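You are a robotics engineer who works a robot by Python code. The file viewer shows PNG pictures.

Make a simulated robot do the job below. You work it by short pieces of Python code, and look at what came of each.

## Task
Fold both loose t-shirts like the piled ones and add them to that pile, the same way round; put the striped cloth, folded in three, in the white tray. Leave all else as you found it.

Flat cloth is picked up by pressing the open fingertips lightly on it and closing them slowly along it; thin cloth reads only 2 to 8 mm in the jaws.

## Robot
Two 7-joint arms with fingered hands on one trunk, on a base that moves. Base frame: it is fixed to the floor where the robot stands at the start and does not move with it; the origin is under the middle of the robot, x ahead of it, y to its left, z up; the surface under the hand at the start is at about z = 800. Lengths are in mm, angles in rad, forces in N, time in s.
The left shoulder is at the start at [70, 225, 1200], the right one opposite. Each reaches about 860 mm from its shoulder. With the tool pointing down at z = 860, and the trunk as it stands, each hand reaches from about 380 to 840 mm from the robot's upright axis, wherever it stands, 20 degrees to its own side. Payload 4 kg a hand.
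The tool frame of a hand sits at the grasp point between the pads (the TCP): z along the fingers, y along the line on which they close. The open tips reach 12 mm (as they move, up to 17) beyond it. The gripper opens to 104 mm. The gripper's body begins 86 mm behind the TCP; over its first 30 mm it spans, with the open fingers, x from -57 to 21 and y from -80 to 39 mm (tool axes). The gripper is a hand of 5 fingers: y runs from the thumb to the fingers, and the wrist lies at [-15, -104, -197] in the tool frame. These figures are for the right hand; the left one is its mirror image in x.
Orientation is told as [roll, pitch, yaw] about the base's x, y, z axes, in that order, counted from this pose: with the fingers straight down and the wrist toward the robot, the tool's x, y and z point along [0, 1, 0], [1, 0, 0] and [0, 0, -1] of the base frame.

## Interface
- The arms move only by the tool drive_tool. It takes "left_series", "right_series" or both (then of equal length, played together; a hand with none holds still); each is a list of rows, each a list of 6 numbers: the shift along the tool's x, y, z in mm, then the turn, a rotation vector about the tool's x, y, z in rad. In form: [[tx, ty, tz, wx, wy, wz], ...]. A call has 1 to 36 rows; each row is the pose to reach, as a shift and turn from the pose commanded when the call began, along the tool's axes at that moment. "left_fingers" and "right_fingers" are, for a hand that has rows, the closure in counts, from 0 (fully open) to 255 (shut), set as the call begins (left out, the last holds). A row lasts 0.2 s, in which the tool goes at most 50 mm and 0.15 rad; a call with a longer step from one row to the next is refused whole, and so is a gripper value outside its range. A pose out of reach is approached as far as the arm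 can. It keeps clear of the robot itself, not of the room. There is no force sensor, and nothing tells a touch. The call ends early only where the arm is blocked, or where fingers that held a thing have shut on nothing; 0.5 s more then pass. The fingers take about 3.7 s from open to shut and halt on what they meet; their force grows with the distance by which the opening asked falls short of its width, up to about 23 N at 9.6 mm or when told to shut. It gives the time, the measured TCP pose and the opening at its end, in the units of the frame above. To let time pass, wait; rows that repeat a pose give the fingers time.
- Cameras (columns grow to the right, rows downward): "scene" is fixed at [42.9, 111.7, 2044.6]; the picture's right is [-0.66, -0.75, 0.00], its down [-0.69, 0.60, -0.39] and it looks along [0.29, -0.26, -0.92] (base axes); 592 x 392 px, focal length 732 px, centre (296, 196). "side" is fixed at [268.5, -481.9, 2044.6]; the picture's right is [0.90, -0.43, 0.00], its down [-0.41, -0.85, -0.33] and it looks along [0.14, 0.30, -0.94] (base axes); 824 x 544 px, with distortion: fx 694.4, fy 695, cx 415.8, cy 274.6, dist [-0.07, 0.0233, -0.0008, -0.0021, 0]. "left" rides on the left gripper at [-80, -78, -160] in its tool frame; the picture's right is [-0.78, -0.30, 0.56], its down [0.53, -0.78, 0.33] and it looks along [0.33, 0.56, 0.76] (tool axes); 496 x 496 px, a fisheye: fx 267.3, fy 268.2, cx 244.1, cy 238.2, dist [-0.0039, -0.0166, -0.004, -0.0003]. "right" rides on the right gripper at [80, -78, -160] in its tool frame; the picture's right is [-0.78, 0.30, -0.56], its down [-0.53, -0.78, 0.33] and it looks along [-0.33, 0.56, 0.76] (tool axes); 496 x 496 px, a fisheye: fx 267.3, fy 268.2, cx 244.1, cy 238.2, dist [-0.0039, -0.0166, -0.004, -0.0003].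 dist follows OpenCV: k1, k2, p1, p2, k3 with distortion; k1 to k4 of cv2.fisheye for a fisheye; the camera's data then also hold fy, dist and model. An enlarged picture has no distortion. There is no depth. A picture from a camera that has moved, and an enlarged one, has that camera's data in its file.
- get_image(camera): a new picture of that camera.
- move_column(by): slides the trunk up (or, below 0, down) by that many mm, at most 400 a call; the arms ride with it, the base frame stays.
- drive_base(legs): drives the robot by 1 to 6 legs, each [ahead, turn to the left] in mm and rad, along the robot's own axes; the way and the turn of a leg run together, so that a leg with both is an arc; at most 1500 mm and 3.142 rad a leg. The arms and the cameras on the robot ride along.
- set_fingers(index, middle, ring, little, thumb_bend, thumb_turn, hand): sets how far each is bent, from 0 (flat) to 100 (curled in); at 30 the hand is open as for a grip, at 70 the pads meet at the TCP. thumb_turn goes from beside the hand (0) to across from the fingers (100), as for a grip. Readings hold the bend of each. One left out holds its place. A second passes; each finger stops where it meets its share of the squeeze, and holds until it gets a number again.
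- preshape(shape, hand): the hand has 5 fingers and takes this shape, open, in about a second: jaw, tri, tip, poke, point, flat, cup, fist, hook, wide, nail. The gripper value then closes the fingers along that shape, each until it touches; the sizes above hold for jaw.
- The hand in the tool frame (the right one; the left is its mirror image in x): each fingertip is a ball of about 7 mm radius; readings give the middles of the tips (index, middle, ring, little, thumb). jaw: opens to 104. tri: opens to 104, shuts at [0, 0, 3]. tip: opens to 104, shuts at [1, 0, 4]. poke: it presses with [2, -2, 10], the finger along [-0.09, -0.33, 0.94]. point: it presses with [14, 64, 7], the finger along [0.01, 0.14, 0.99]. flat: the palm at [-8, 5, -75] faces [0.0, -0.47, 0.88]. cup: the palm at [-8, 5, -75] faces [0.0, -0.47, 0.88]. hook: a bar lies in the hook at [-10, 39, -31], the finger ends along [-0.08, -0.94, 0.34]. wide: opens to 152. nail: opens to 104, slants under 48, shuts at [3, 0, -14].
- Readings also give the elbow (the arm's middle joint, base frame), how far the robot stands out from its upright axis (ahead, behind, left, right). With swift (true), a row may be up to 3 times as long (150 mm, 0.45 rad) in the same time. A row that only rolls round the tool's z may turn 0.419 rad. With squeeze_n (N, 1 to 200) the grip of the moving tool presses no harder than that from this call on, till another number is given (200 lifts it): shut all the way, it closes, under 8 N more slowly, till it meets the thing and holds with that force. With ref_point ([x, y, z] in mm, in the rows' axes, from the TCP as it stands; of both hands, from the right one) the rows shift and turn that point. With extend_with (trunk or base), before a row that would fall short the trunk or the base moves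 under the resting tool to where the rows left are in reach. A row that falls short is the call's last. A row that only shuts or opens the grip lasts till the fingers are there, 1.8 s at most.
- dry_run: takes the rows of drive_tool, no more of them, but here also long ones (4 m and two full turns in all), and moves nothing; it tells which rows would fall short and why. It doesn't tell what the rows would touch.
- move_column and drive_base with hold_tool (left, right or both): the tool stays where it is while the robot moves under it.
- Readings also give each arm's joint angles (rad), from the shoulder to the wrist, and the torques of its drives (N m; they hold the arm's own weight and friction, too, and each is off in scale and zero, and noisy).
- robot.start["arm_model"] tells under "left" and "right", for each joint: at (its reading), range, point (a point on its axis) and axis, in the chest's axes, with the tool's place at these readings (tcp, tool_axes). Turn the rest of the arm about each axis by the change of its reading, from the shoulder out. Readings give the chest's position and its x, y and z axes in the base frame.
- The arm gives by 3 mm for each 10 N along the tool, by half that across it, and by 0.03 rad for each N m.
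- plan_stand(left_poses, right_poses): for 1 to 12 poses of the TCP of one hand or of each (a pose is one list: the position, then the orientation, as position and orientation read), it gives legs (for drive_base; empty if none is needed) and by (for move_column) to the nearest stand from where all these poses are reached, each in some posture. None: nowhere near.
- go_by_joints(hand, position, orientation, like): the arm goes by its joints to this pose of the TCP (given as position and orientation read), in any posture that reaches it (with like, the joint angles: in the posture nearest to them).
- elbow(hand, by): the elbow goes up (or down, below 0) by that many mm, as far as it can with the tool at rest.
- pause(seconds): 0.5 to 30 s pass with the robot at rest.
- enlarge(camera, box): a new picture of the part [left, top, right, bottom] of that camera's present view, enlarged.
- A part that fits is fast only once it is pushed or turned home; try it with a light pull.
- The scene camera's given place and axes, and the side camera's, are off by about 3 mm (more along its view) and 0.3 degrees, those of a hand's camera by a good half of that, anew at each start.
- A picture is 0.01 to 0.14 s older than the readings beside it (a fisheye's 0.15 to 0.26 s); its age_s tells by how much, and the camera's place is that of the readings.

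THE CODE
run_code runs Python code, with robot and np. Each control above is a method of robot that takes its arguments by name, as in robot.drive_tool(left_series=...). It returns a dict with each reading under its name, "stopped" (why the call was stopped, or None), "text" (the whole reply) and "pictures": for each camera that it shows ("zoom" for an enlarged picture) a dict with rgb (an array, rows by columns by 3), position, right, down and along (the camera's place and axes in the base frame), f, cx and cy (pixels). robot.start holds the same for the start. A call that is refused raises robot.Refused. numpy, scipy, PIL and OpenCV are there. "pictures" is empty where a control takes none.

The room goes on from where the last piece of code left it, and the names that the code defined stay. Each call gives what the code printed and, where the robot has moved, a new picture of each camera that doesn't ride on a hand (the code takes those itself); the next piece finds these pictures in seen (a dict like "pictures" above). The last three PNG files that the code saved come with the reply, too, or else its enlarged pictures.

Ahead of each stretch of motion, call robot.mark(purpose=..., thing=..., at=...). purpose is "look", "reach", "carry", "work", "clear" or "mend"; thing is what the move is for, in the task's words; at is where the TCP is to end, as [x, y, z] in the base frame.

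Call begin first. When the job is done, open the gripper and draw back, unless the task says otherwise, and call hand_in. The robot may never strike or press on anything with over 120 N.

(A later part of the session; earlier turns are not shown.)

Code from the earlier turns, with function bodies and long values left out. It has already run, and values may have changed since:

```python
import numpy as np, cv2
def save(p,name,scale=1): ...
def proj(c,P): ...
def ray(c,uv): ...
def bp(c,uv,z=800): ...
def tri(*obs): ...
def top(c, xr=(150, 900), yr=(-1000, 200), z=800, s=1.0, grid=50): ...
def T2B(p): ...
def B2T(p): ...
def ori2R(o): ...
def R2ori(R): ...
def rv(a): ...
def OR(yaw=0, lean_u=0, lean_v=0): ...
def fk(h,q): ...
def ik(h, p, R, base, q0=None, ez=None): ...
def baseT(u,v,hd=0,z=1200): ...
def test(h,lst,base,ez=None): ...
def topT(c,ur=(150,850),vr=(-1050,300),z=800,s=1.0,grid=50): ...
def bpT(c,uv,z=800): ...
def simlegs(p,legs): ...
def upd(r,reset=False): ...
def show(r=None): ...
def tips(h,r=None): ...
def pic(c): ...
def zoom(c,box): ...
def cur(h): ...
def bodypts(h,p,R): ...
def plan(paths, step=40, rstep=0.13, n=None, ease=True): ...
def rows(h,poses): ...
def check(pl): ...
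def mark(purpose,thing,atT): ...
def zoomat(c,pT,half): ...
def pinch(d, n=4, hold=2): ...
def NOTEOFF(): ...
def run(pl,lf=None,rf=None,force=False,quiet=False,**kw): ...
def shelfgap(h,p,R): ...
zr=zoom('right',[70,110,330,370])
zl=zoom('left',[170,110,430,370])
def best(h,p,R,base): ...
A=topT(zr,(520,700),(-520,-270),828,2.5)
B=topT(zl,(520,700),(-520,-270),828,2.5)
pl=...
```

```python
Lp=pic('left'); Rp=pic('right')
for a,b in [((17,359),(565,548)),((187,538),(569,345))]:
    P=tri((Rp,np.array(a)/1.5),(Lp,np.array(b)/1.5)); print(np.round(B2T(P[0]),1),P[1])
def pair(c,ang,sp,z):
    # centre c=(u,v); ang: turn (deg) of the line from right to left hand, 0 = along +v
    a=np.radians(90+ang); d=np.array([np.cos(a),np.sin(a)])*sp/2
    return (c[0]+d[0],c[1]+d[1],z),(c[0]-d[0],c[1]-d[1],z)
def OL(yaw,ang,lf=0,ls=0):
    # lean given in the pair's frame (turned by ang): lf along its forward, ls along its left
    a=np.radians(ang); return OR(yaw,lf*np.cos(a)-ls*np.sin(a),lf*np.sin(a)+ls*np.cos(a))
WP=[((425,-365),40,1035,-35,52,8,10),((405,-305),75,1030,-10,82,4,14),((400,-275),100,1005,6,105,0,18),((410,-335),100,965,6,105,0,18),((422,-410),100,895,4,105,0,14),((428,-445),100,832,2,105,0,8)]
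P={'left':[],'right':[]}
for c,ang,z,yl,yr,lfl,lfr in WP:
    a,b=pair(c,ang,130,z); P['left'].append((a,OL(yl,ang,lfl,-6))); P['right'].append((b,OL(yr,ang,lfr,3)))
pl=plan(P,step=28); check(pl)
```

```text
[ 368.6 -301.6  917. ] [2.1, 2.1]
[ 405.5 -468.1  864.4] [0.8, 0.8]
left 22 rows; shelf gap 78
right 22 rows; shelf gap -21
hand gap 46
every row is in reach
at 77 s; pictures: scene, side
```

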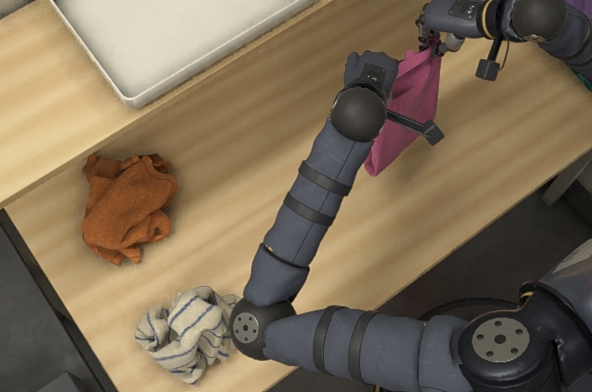

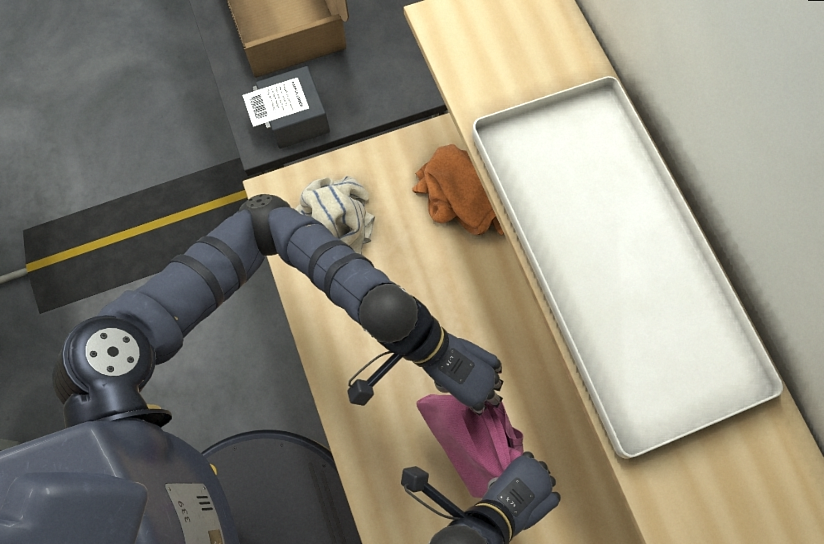

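```python
def mkpair(WP,sp):
    P={'left':[],'right':[]}
    for c,ang,z,yl,yr,ll,lr in WP:
        a,b=pair(c,ang,sp,z); P['left'].append((a,OL(yl,ang,*ll))); P['right'].append((b,OL(yr,ang,*lr)))
    return P
WP=[((425,-355),40,1035,-35,52,(10,-7),(12,-1)),((400,-290),75,1025,-12,82,(10,-10),(16,-5)),((390,-250),100,1000,4,103,(10,-12),(20,-8))]
WP2=[((400,-305),100,968,4,103,(12,-12),(22,-8)),((410,-380),100,945,4,103,(12,-12),(22,-6)),((420,-445),100,885,2,103,(10,-12),(20,-3)),((425,-470),100,834,0,103,(8,-10),(15,0))]
check(plan(mkpair(WP+WP2,130),step=28))
pl=plan(mkpair(WP,130),step=28)
if check(pl):
    mark('carry','pink t-shirt',(361,-481,834))
    run(pl)
    Lp=pic('left'); Rp=pic('right'); save(Lp,'a.png',1.5); save(Rp,'b.png',1.5)
```

```text
left 23 rows; shelf gap 79
right 23 rows; shelf gap 21
hand gap 36
left hand would fall short: row 7, 8, 9, 10, 11, 12 (row 7: joint 4 at its end (1 is at the shoulder); short by 6.0 mm and 0.035 rad; another posture of the arm reaches the last pose; with extend_with the robot looks for a place from which the rows are in reach)
left 13 rows; shelf gap 78
right 13 rows; shelf gap 32
hand gap 36
left hand would fall short: row 8, 9, 10, 11, 12, 13 (row 8: joint 4 at its end (1 is at the shoulder); short by 15.0 mm and 0.087 rad; the last pose is in reach with the trunk moved by 50.0 mm; with extend_with the robot looks for a place from which the rows are in reach)
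at 77 s; pictures: scene, side
```

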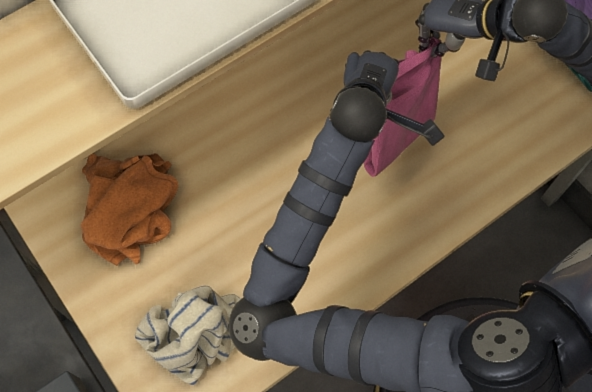

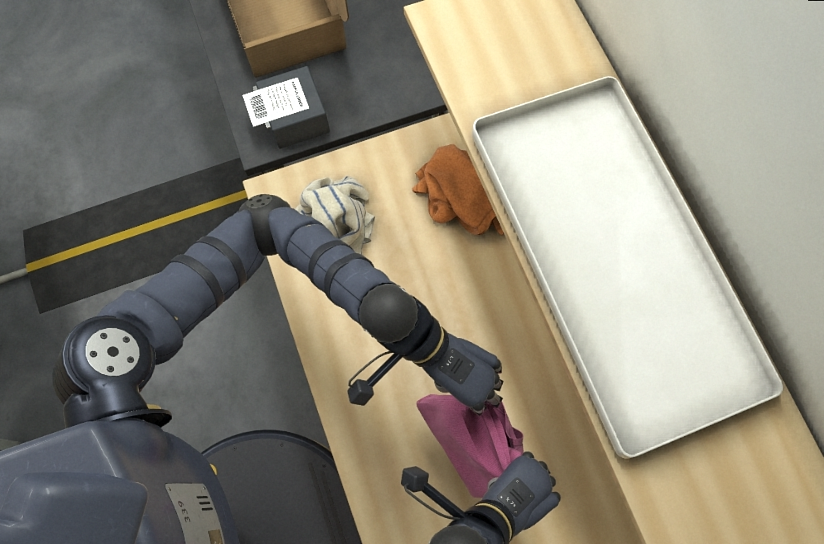

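```python
mark('carry','pink t-shirt',(361,-481,834))
r=upd(robot.move_column(by=80,hold_tool='both')); show(); upd(r,True)
check(plan(mkpair(WP+WP2,130),step=28))
pl=plan(mkpair(WP,130),step=28)
if check(pl):
    run(pl)
    Lp=pic('left'); Rp=pic('right'); save(Lp,'a.png',1.5); save(Rp,'b.png',1.5)
```

```text
t 78.9 stopped None base [ -71. -387.] -0.015 chest z 1279.8
left [ 440.3 -337.6 1034.2] dev [ 0.3 -0.6 -0.8] w 0.0 el [ 210.   28. 1104.] q [ 0.81  0.67 -0.88  2.05  0.92 -1.13  0.11]
right [ 460.  -465.  1034.8] dev [ 0.   0.  -0.2] w 0.0 el [ 191. -738. 1042.] q [ 0.64  0.42 -0.69  2.09  0.39 -1.52  0.49]
left 23 rows; shelf gap 79
right 23 rows; shelf gap 21
hand gap 36
left hand would fall short: row 8, 9, 10 (row 8: joint 4 at its end (1 is at the shoulder); short by 5.0 mm and 0.035 rad; another posture of the arm reaches the last pose; with extend_with the robot looks for a place from which the rows are in reach)
left 13 rows; shelf gap 78
right 13 rows; shelf gap 32
hand gap 36
left hand would fall short: row 9, 10 (row 9: joint 4 at its end (1 is at the shoulder); short by 12.0 mm and 0.087 rad; another posture of the arm reaches the last pose; with extend_with the robot looks for a place from which the rows are in reach)
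at 79 s; pictures: scene, side
```

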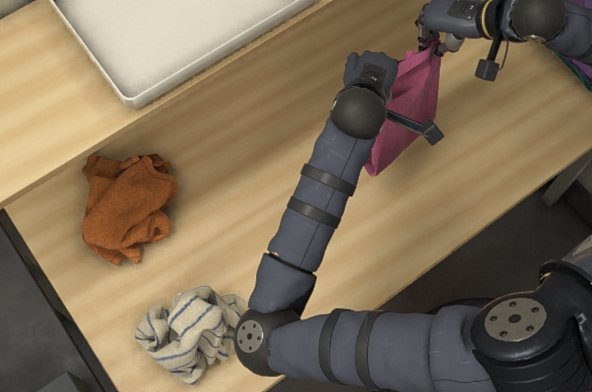

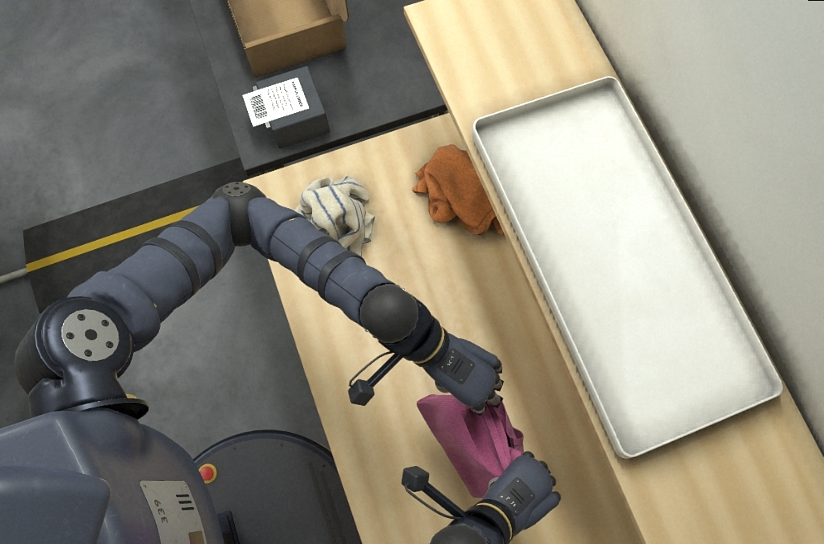

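```python
WP=[((435,-365),40,1030,-35,52,(10,-7),(12,-2)),((415,-315),75,1015,-12,82,(10,-9),(18,-8)),((405,-280),100,998,4,101,(10,-11),(22,-11))]
WP2=[((410,-335),100,968,4,101,(12,-12),(22,-10)),((420,-410),100,945,4,101,(12,-12),(22,-9)),((428,-475),100,885,2,101,(10,-12),(20,-3)),((432,-500),100,834,0,101,(8,-10),(15,0))]
check(plan(mkpair(WP+WP2,130),step=28))
pl=plan(mkpair(WP,130),step=28)
if check(pl):
    run(pl)
    Lp=pic('left'); Rp=pic('right'); save(Lp,'a.png',1.5); save(Rp,'b.png',1.5)
```

```text
left 23 rows; shelf gap 77
right 23 rows; shelf gap 23
hand gap 32
every row is in reach
left 13 rows; shelf gap 77
right 13 rows; shelf gap 28
hand gap 32
every row is in reach
t 83.0 stopped None base [ -71. -387.] -0.015 chest z 1280.1
left [ 340.4 -290.4  998.7] dev [-0.5  0.9  0.7] w 0.0 el [ 111. -104.  973.] q [ 0.29  0.23 -0.86  2.38 -0.43 -1.99  0.64]
right [ 468.4 -268.6  998.6] dev [-0.6  0.1  0.6] w 0.0 el [ 254. -641. 1074.] q [ 0.85  0.12 -0.83  1.31  1.48 -1.14 -1.14]
at 83 s; pictures: scene, side, a.png, b.png
```

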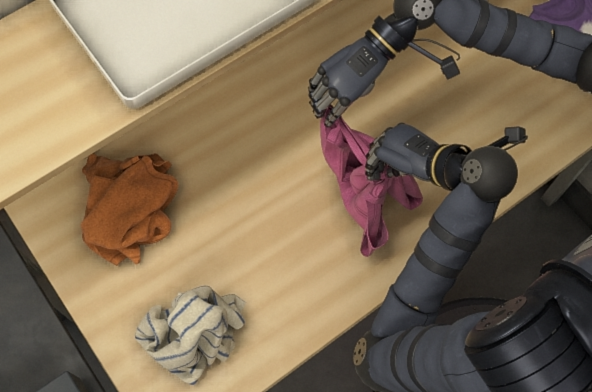

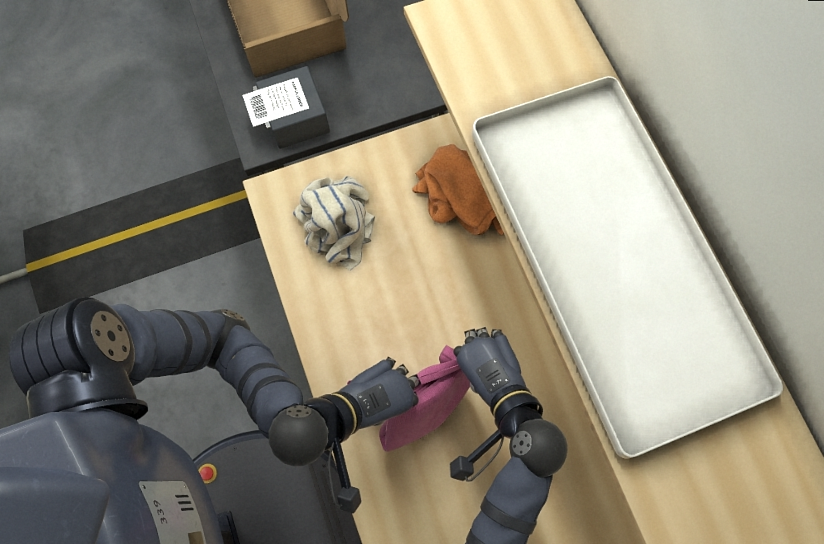

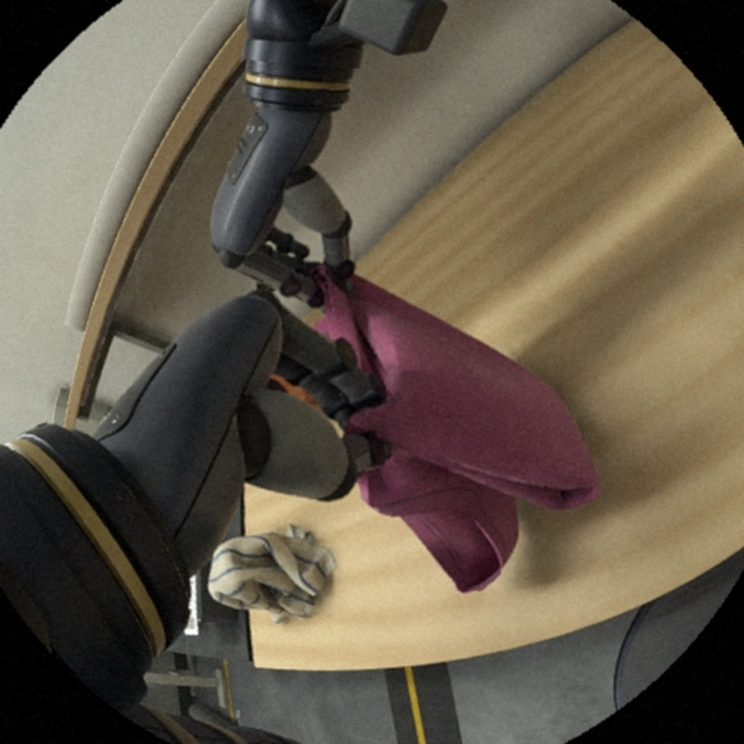

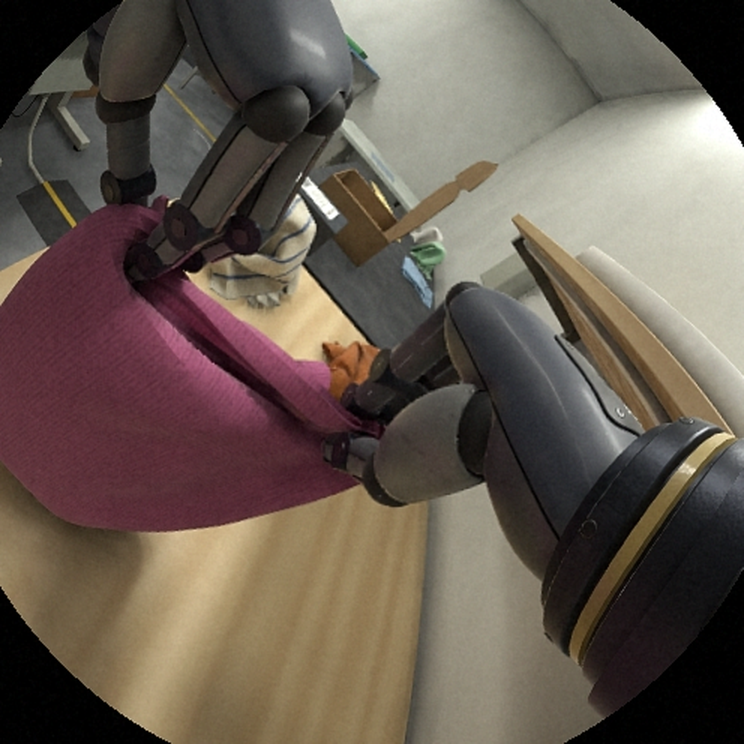

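```python
save(zoom('scene',[280,90,480,280]),'a.png',1.8)
save(zoom('left',[190,160,430,410]),'b.png',1.9)
save(zoom('side',[350,310,530,470]),'c.png',1.2)
```

```text
at 87 s; pictures: a.png, b.png, c.png
```

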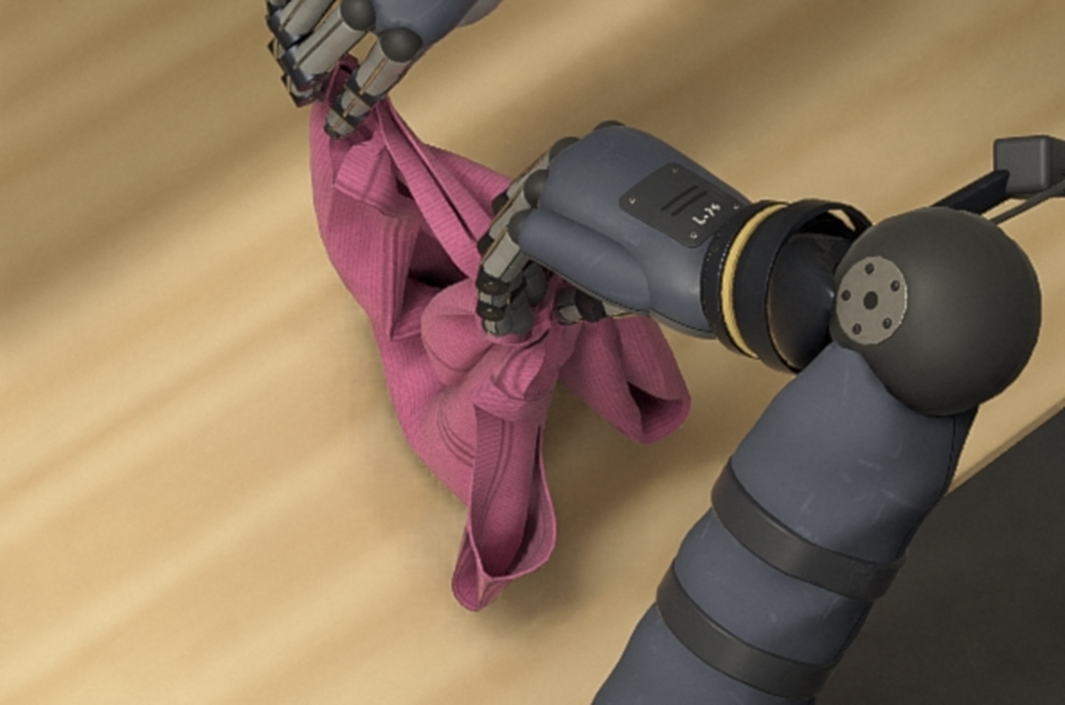

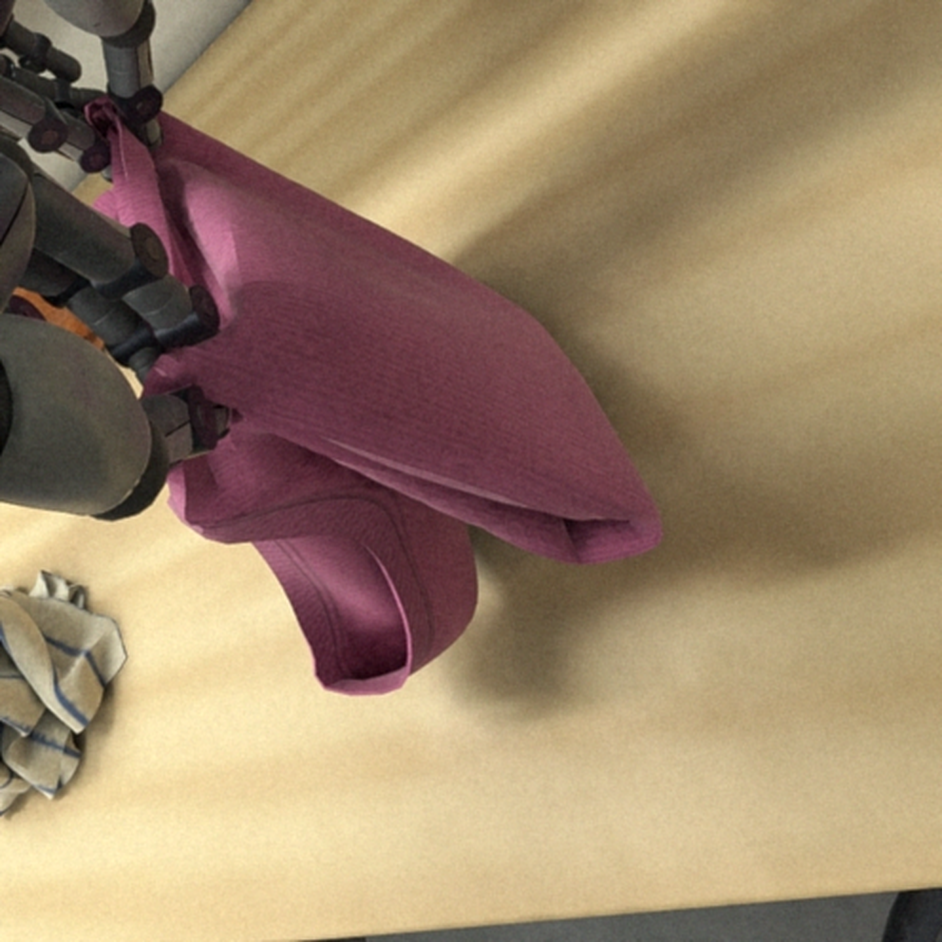

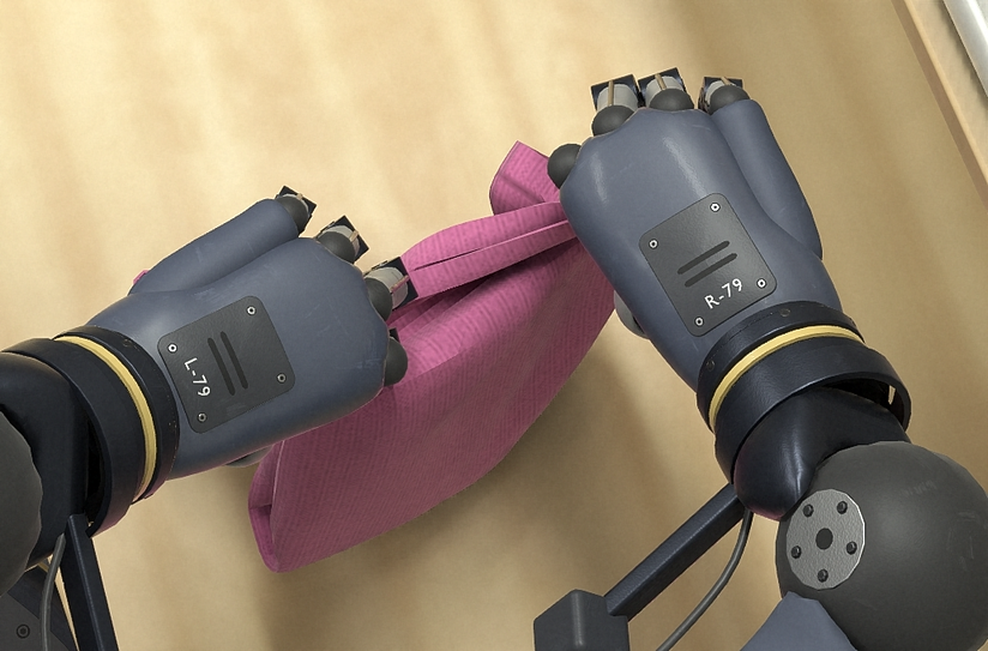

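```python
mark('mend','pink t-shirt',(368,-511,834))
WP2=[((410,-335),100,962,4,101,(12,-12),(22,-10)),((420,-410),100,940,4,101,(12,-12),(22,-9)),((428,-478),100,882,2,101,(10,-12),(20,-3)),((432,-510),100,834,0,101,(8,-10),(15,0))]
pl=plan(mkpair(WP2,132),step=22)
if check(pl):
    run(pl)
    Lp=pic('left'); Rp=pic('right'); save(Rp,'b.png',1.5)
    save(zoomat('scene',(400,-400,815),85),'a.png',1.8)
    save(zoomat('side',(400,-400,815),100),'c.png',1.3)
```

```text
left 15 rows; shelf gap 171
right 15 rows; shelf gap 25
hand gap 33
every row is in reach
t 90.7 stopped None base [ -71. -387.] -0.015 chest z 1280.3
left [ 366.5 -520.4  834.2] dev [-0.5  1.1  0.2] w 0.0 el [ 199. -229. 1022.] q [ 0.64 -0.13 -1.48  1.4  -0.18 -1.66  1.39]
right [ 496.3 -498.8  834.6] dev [-0.7 -0.2  0.6] w 0.0 el [ 243. -698. 1076.] q [ 0.83  0.3  -0.76  0.74  1.65 -1.42 -1.72]
at 91 s; pictures: scene, side, b.png, a.png, c.png
```

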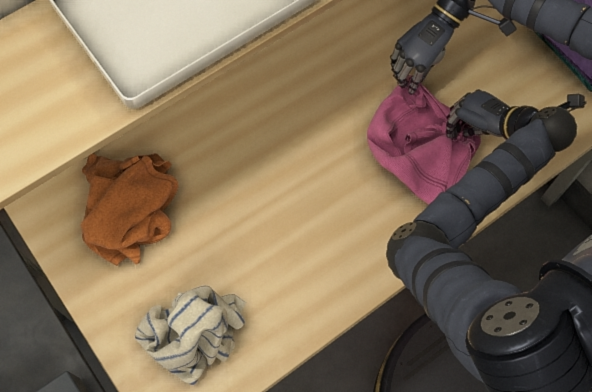

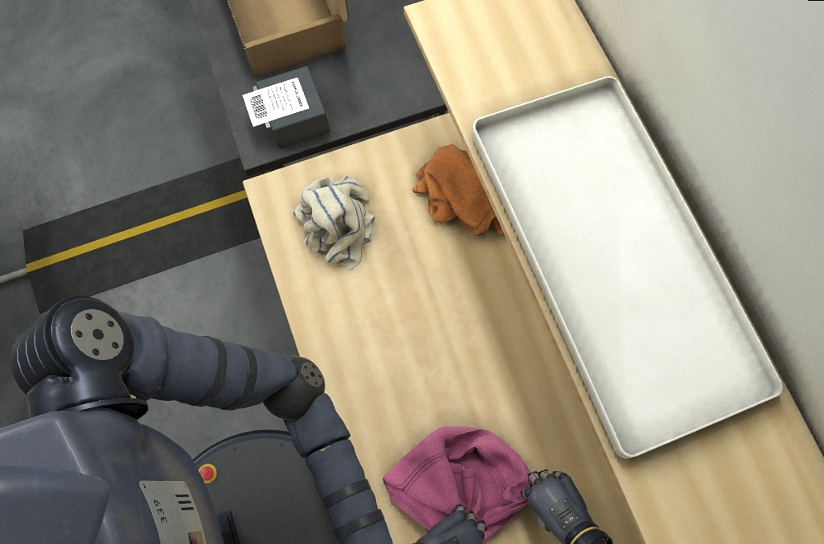

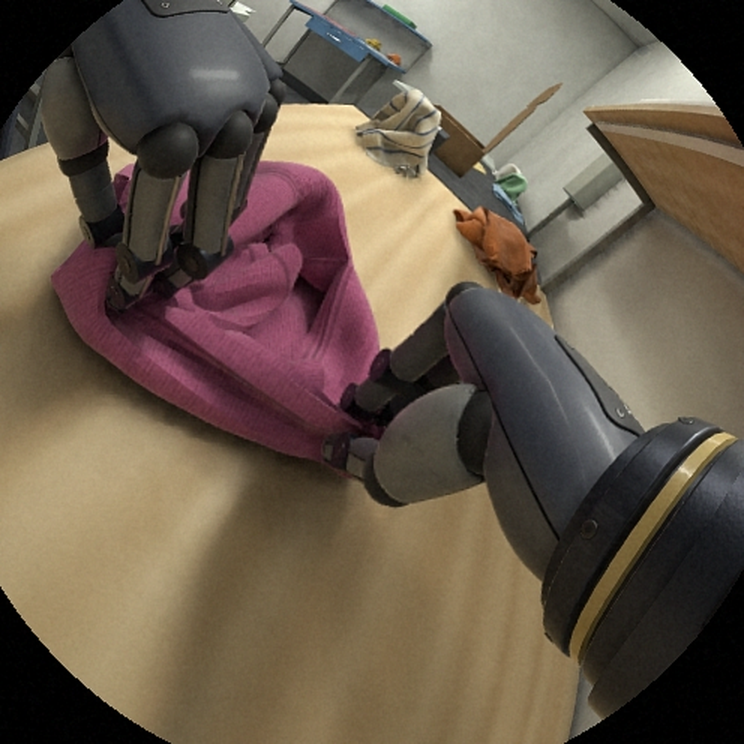

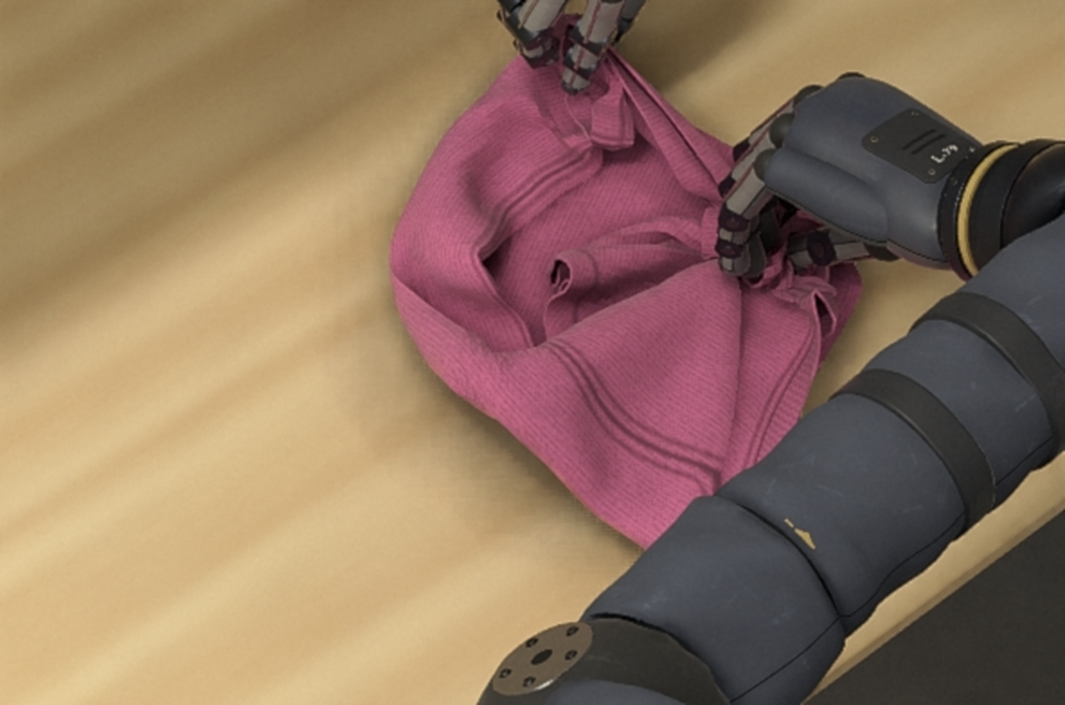

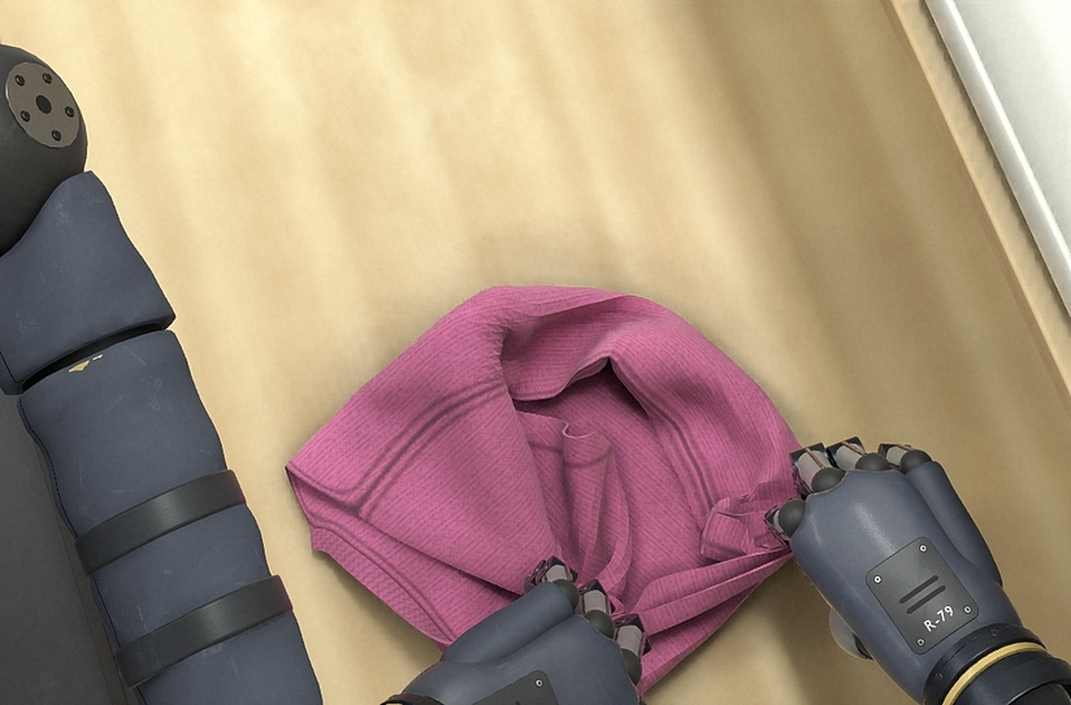

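```python
pl=plan({'left':[((365,-530,838),OR(-2,12,6)),((350,-500,905),OR(-15,5,0)),((330,-300,930),OR(-30,0,0))],
         'right':[((497,-505,838),OR(100,3,12)),((490,-520,900),OR(85,10,5)),((450,-570,935),OR(50,5,0))]},step=25)
for h in pl: pl[h]=[cur(h)]*3+pl[h]
if check(pl):
    run(pl,lf=120,rf=120)
    save(topT(zoomat('scene',(400,-450,815),95),(200,620),(-680,-250),815,2.2),'a.png')
    save(topT(pic('right'),(200,620),(-680,-250),815,2.2),'b.png')
    save(topT(pic('left'),(200,620),(-680,-250),815,2.2),'c.png')
```

```text
left 17 rows; shelf gap 202
right 17 rows; shelf gap 57
hand gap 40
every row is in reach
t 95.4 stopped None base [ -71. -387.] -0.015 chest z 1280.7
left [ 329.4 -299.3  930.8] dev [-0.6  0.7  0.8] w 54.2 el [ 166.   65. 1104.] q [ 0.7   0.83 -1.24  2.31  0.44 -1.26  0.89]
right [ 449.8 -570.5  935.4] dev [-0.2 -0.5  0.4] w 54.6 el [ 129. -839. 1080.] q [ 0.52  0.79 -0.67  1.87  1.02 -1.07 -0.23]
at 95 s; pictures: scene, side, a.png, b.png, c.png
```

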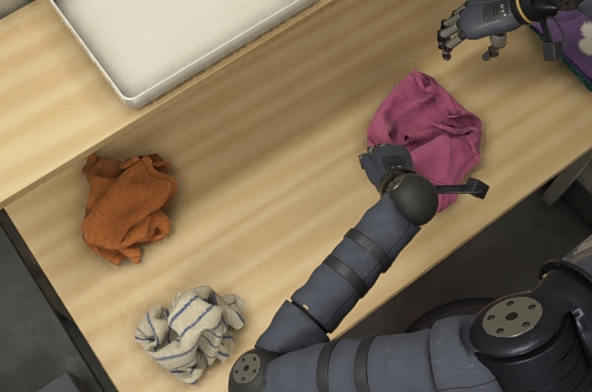

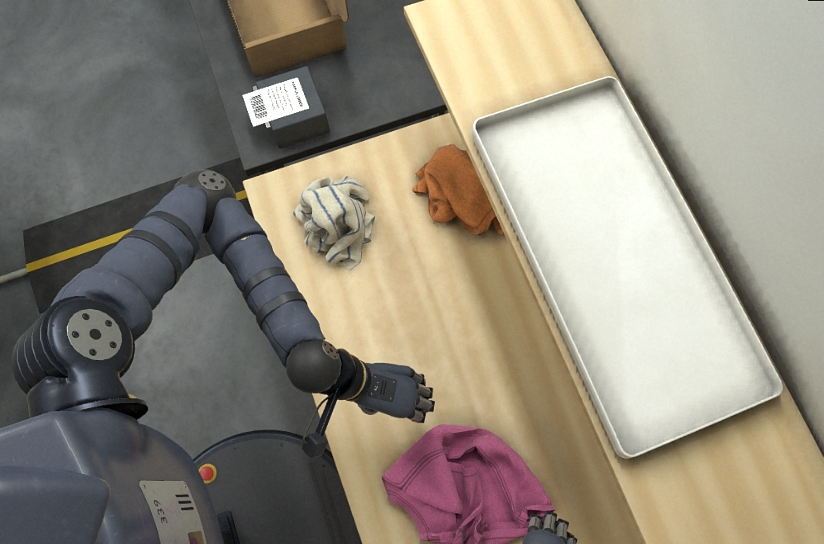

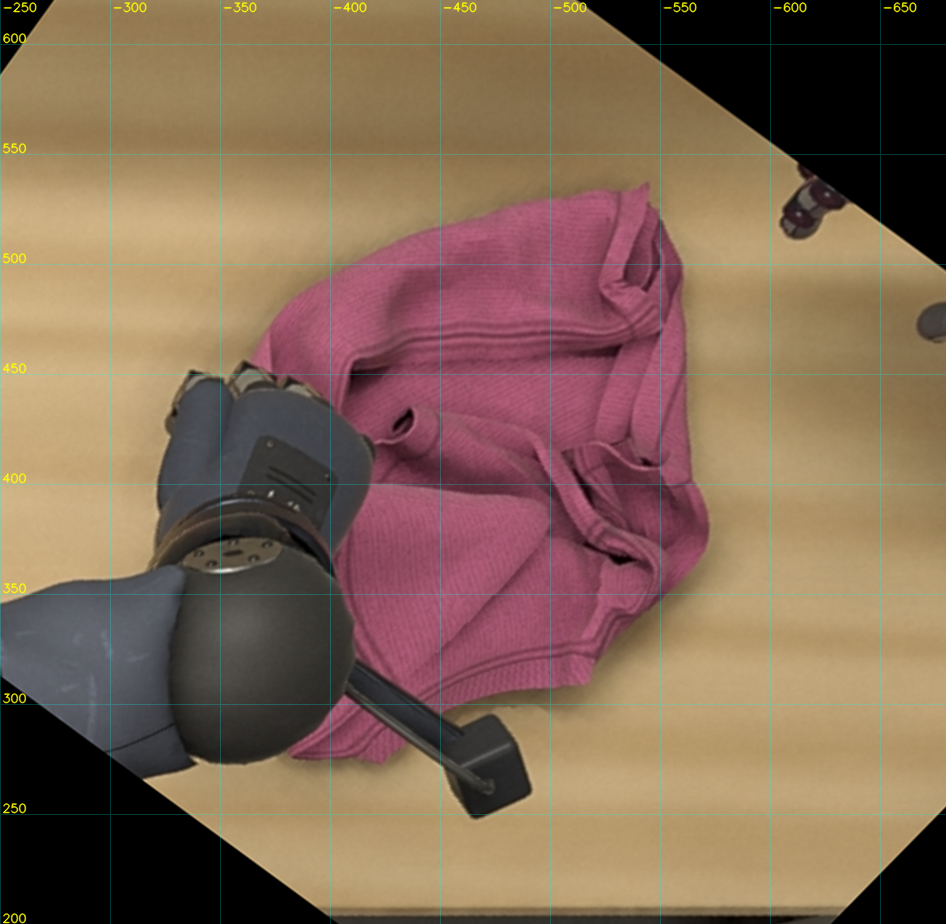

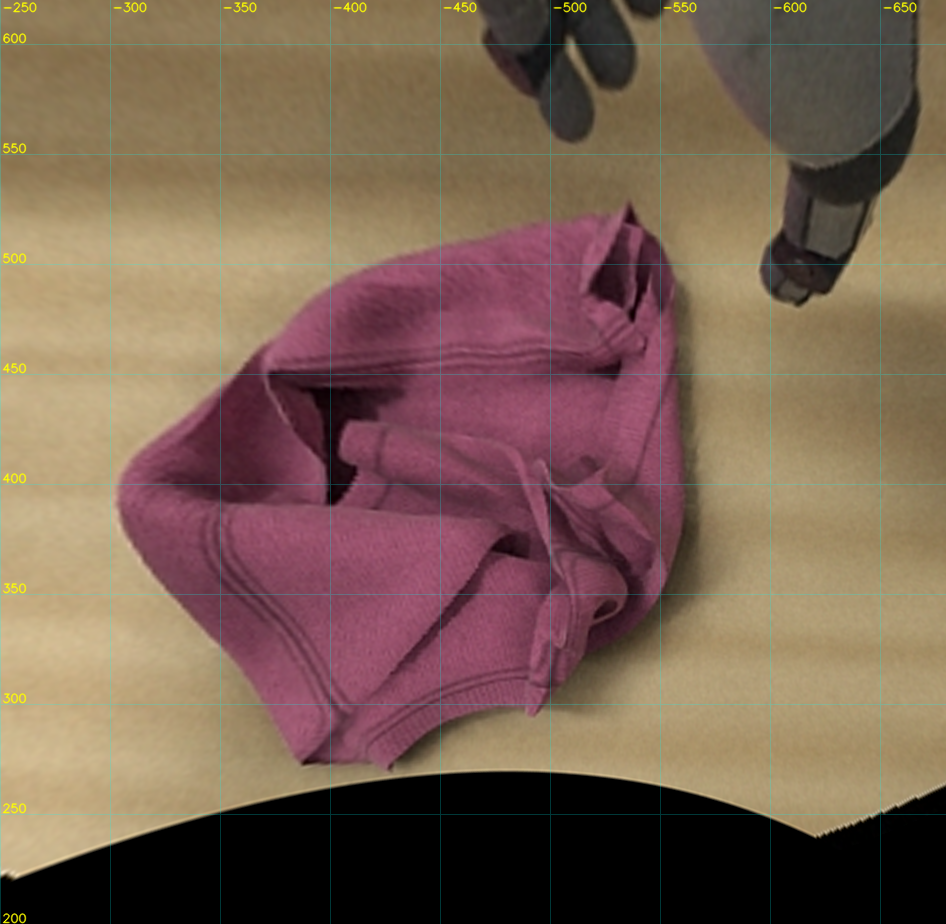

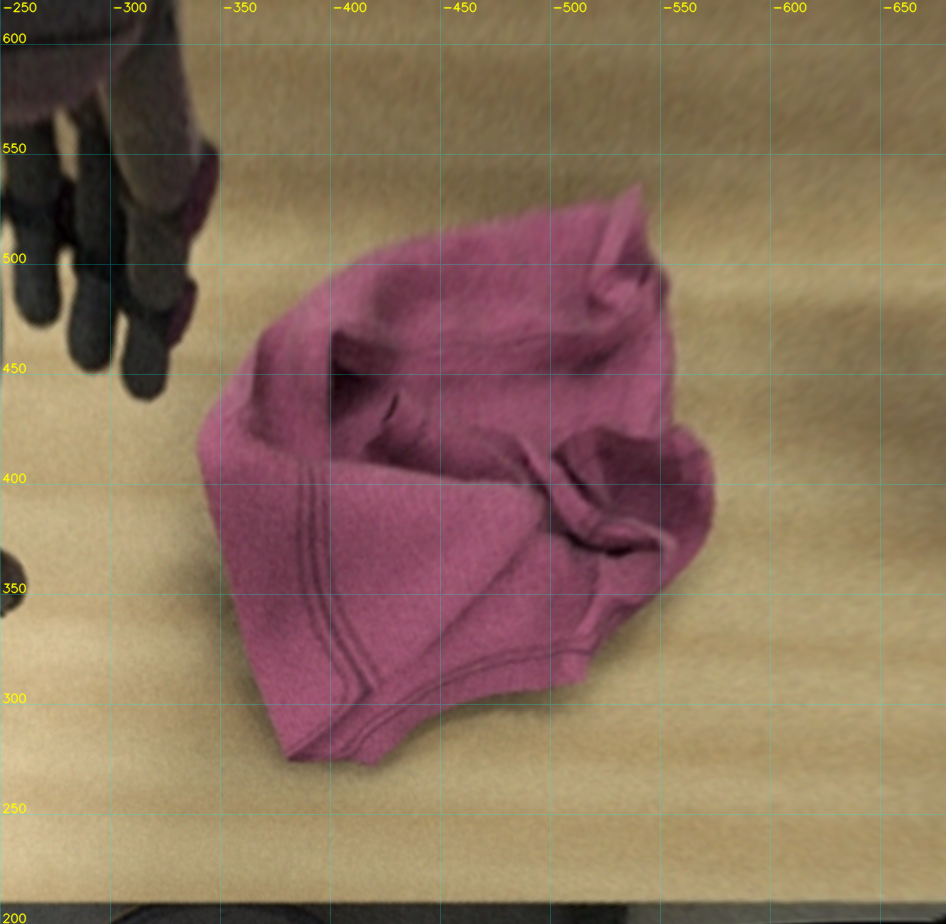

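```python
zr=zoomat('right',(380,-500,830),75); zl=zoomat('left',(380,-510,830),65); zs=zoomat('scene',(390,-510,830),42)
save(zr,'a.png',2); save(zl,'b.png',2); save(zs,'c.png',1.8)
```

```text
at 95 s; pictures: a.png, b.png, c.png
```

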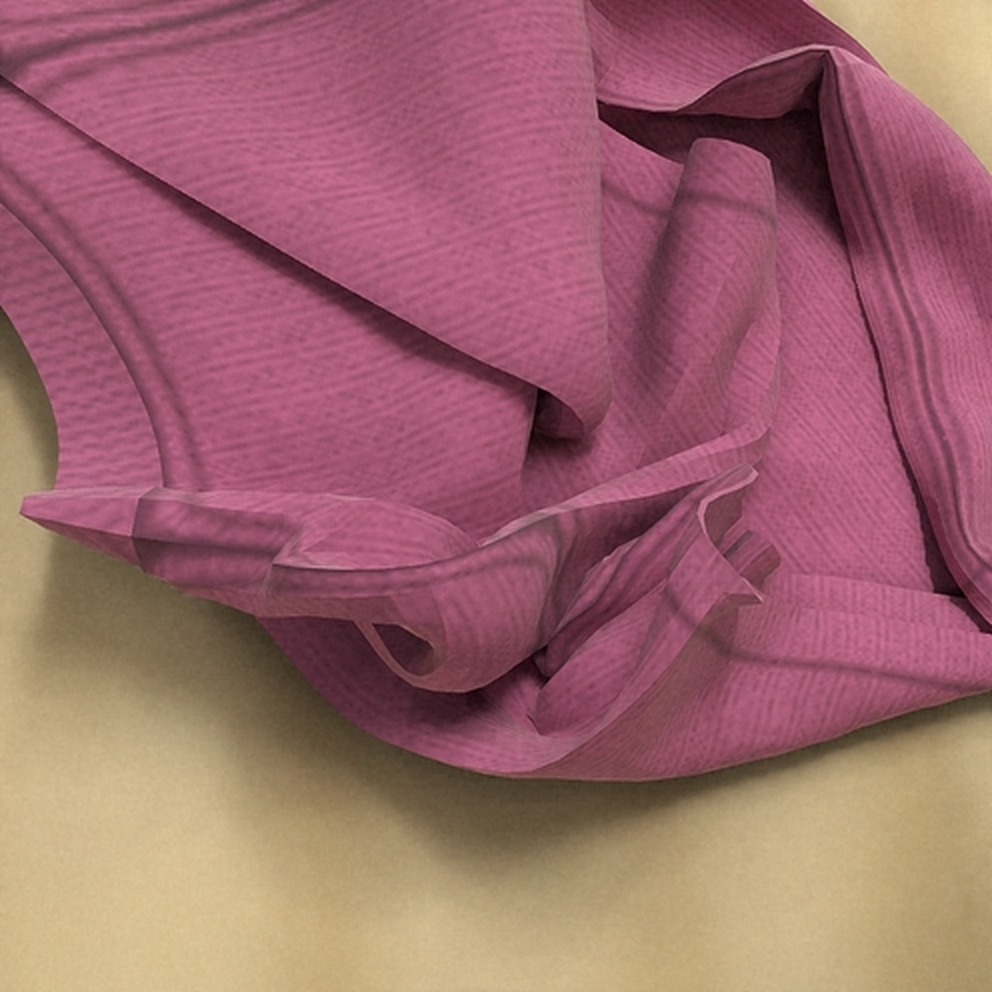

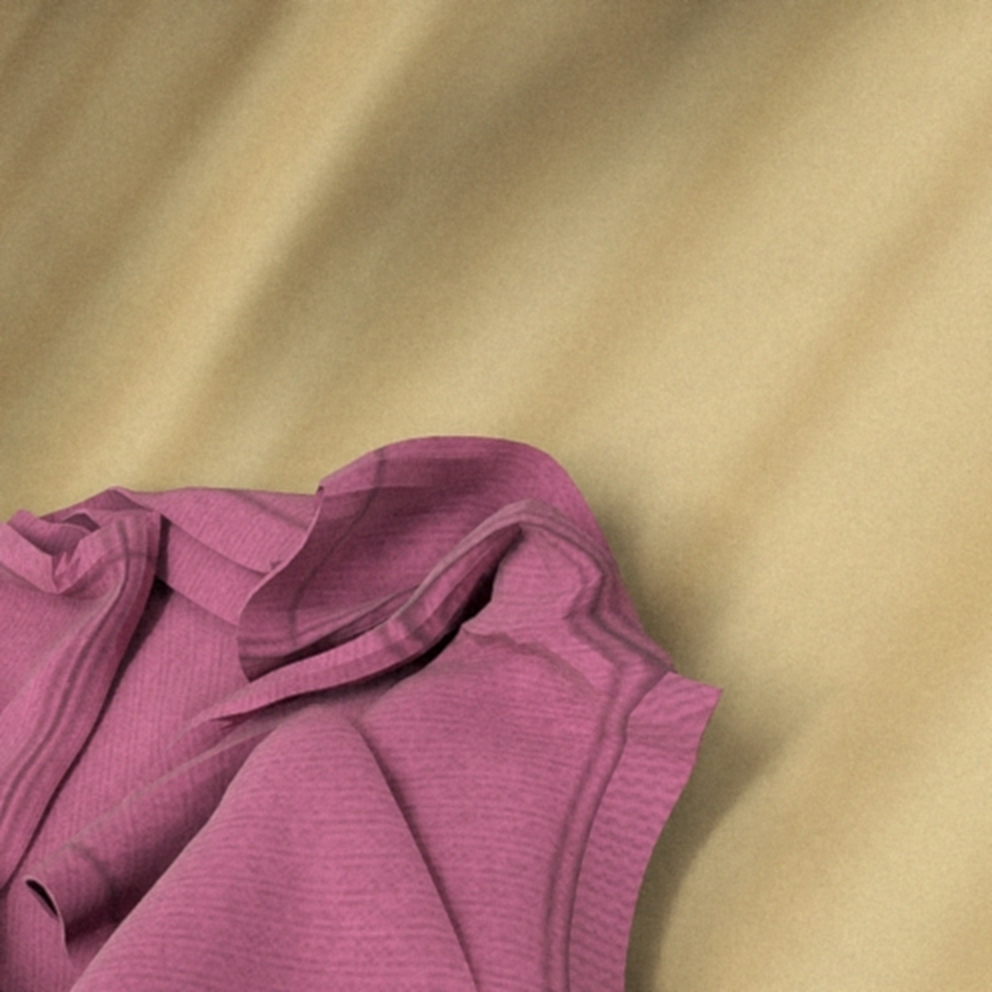

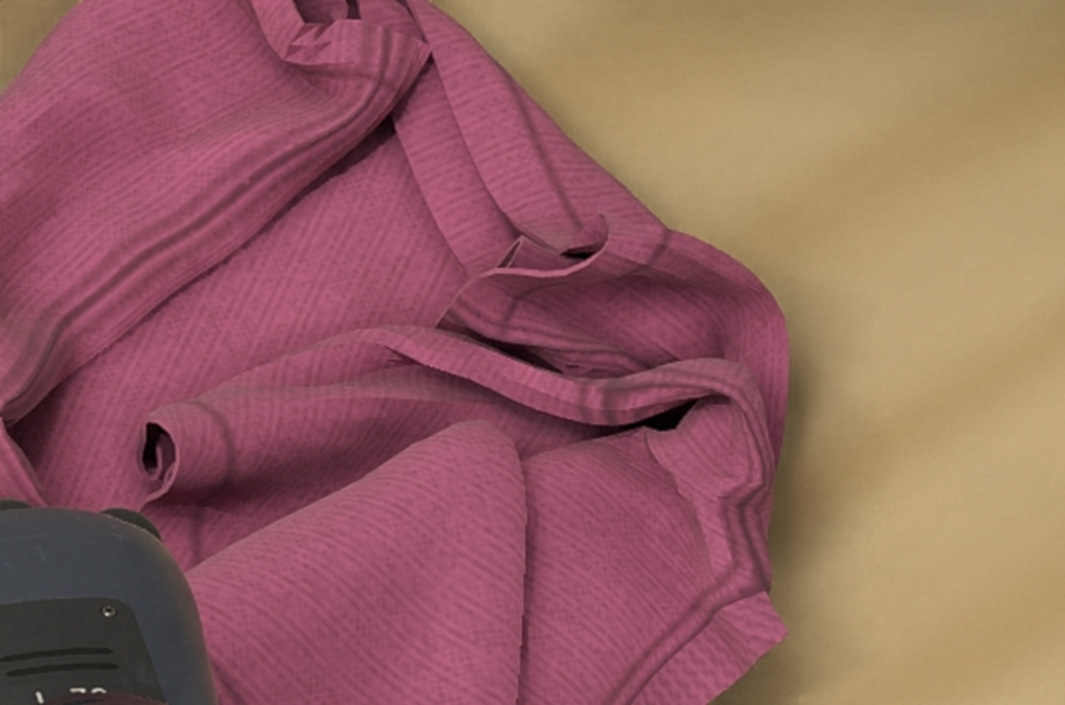

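```python
def T3(*o):
    P=tri(*[(c,np.array(uv)/s) for c,uv,s in o]); return np.round(B2T(P[0]),1),P[1]
print('collar',T3((zr,(22,510),2),(zl,(722,690),2)),T3((zr,(22,510),2),(zs,(787,632),1.8)))
print('hem fold corner',T3((zr,(762,600),2),(zl,(322,482),2)),T3((zr,(762,600),2),(zs,(603,217),1.8)))
print('hem tip',T3((zr,(752,468),2),(zl,(243,615),2)),T3((zr,(752,468),2),(zs,(520,238),1.8)))
print('hemline',T3((zr,(715,650),2),(zl,(385,450),2)),T3((zr,(715,650),2),(zs,(668,232),1.8)))
print('shoulder',T3((zr,(440,688),2),(zl,(525,502),2)))
print('sleeve tip',T3((zr,(730,142),2),(zl,(40,895),2)))
zr2=zoomat('right',(500,-530,820),42); zs2=zoomat('scene',(500,-530,820),33); zd2=zoomat('side',(480,-520,820),45)
save(zr2,'a.png',1.6); save(zs2,'b.png',1.6); save(zd2,'c.png',1.1)
```

```text
collar (array([ 299.6, -499.3,  839.2]), [2.1, 2.1]) (array([ 300.4, -501.8,  846.8]), [2.1, 2.1])
hem fold corner (array([ 399.7, -532.1,  847.4]), [1.5, 1.5]) (array([ 399.2, -533.5,  852.4]), [2.4, 2.4])
hem tip (array([ 405. , -501.3,  839.1]), [1.5, 1.5]) (array([ 400.5, -509.1,  863.2]), [4.5, 4.5])
hemline (array([ 389.1, -540.7,  848. ]), [1.2, 1.2]) (array([ 388.1, -542. ,  853.9]), [1.7, 1.7])
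shoulder (array([ 350.8, -536. ,  841.7]), [5.7, 5.7])
sleeve tip (array([ 413.6, -419.4,  838.4]), [1.7, 1.7])
at 95 s; pictures: a.png, b.png, c.png
```

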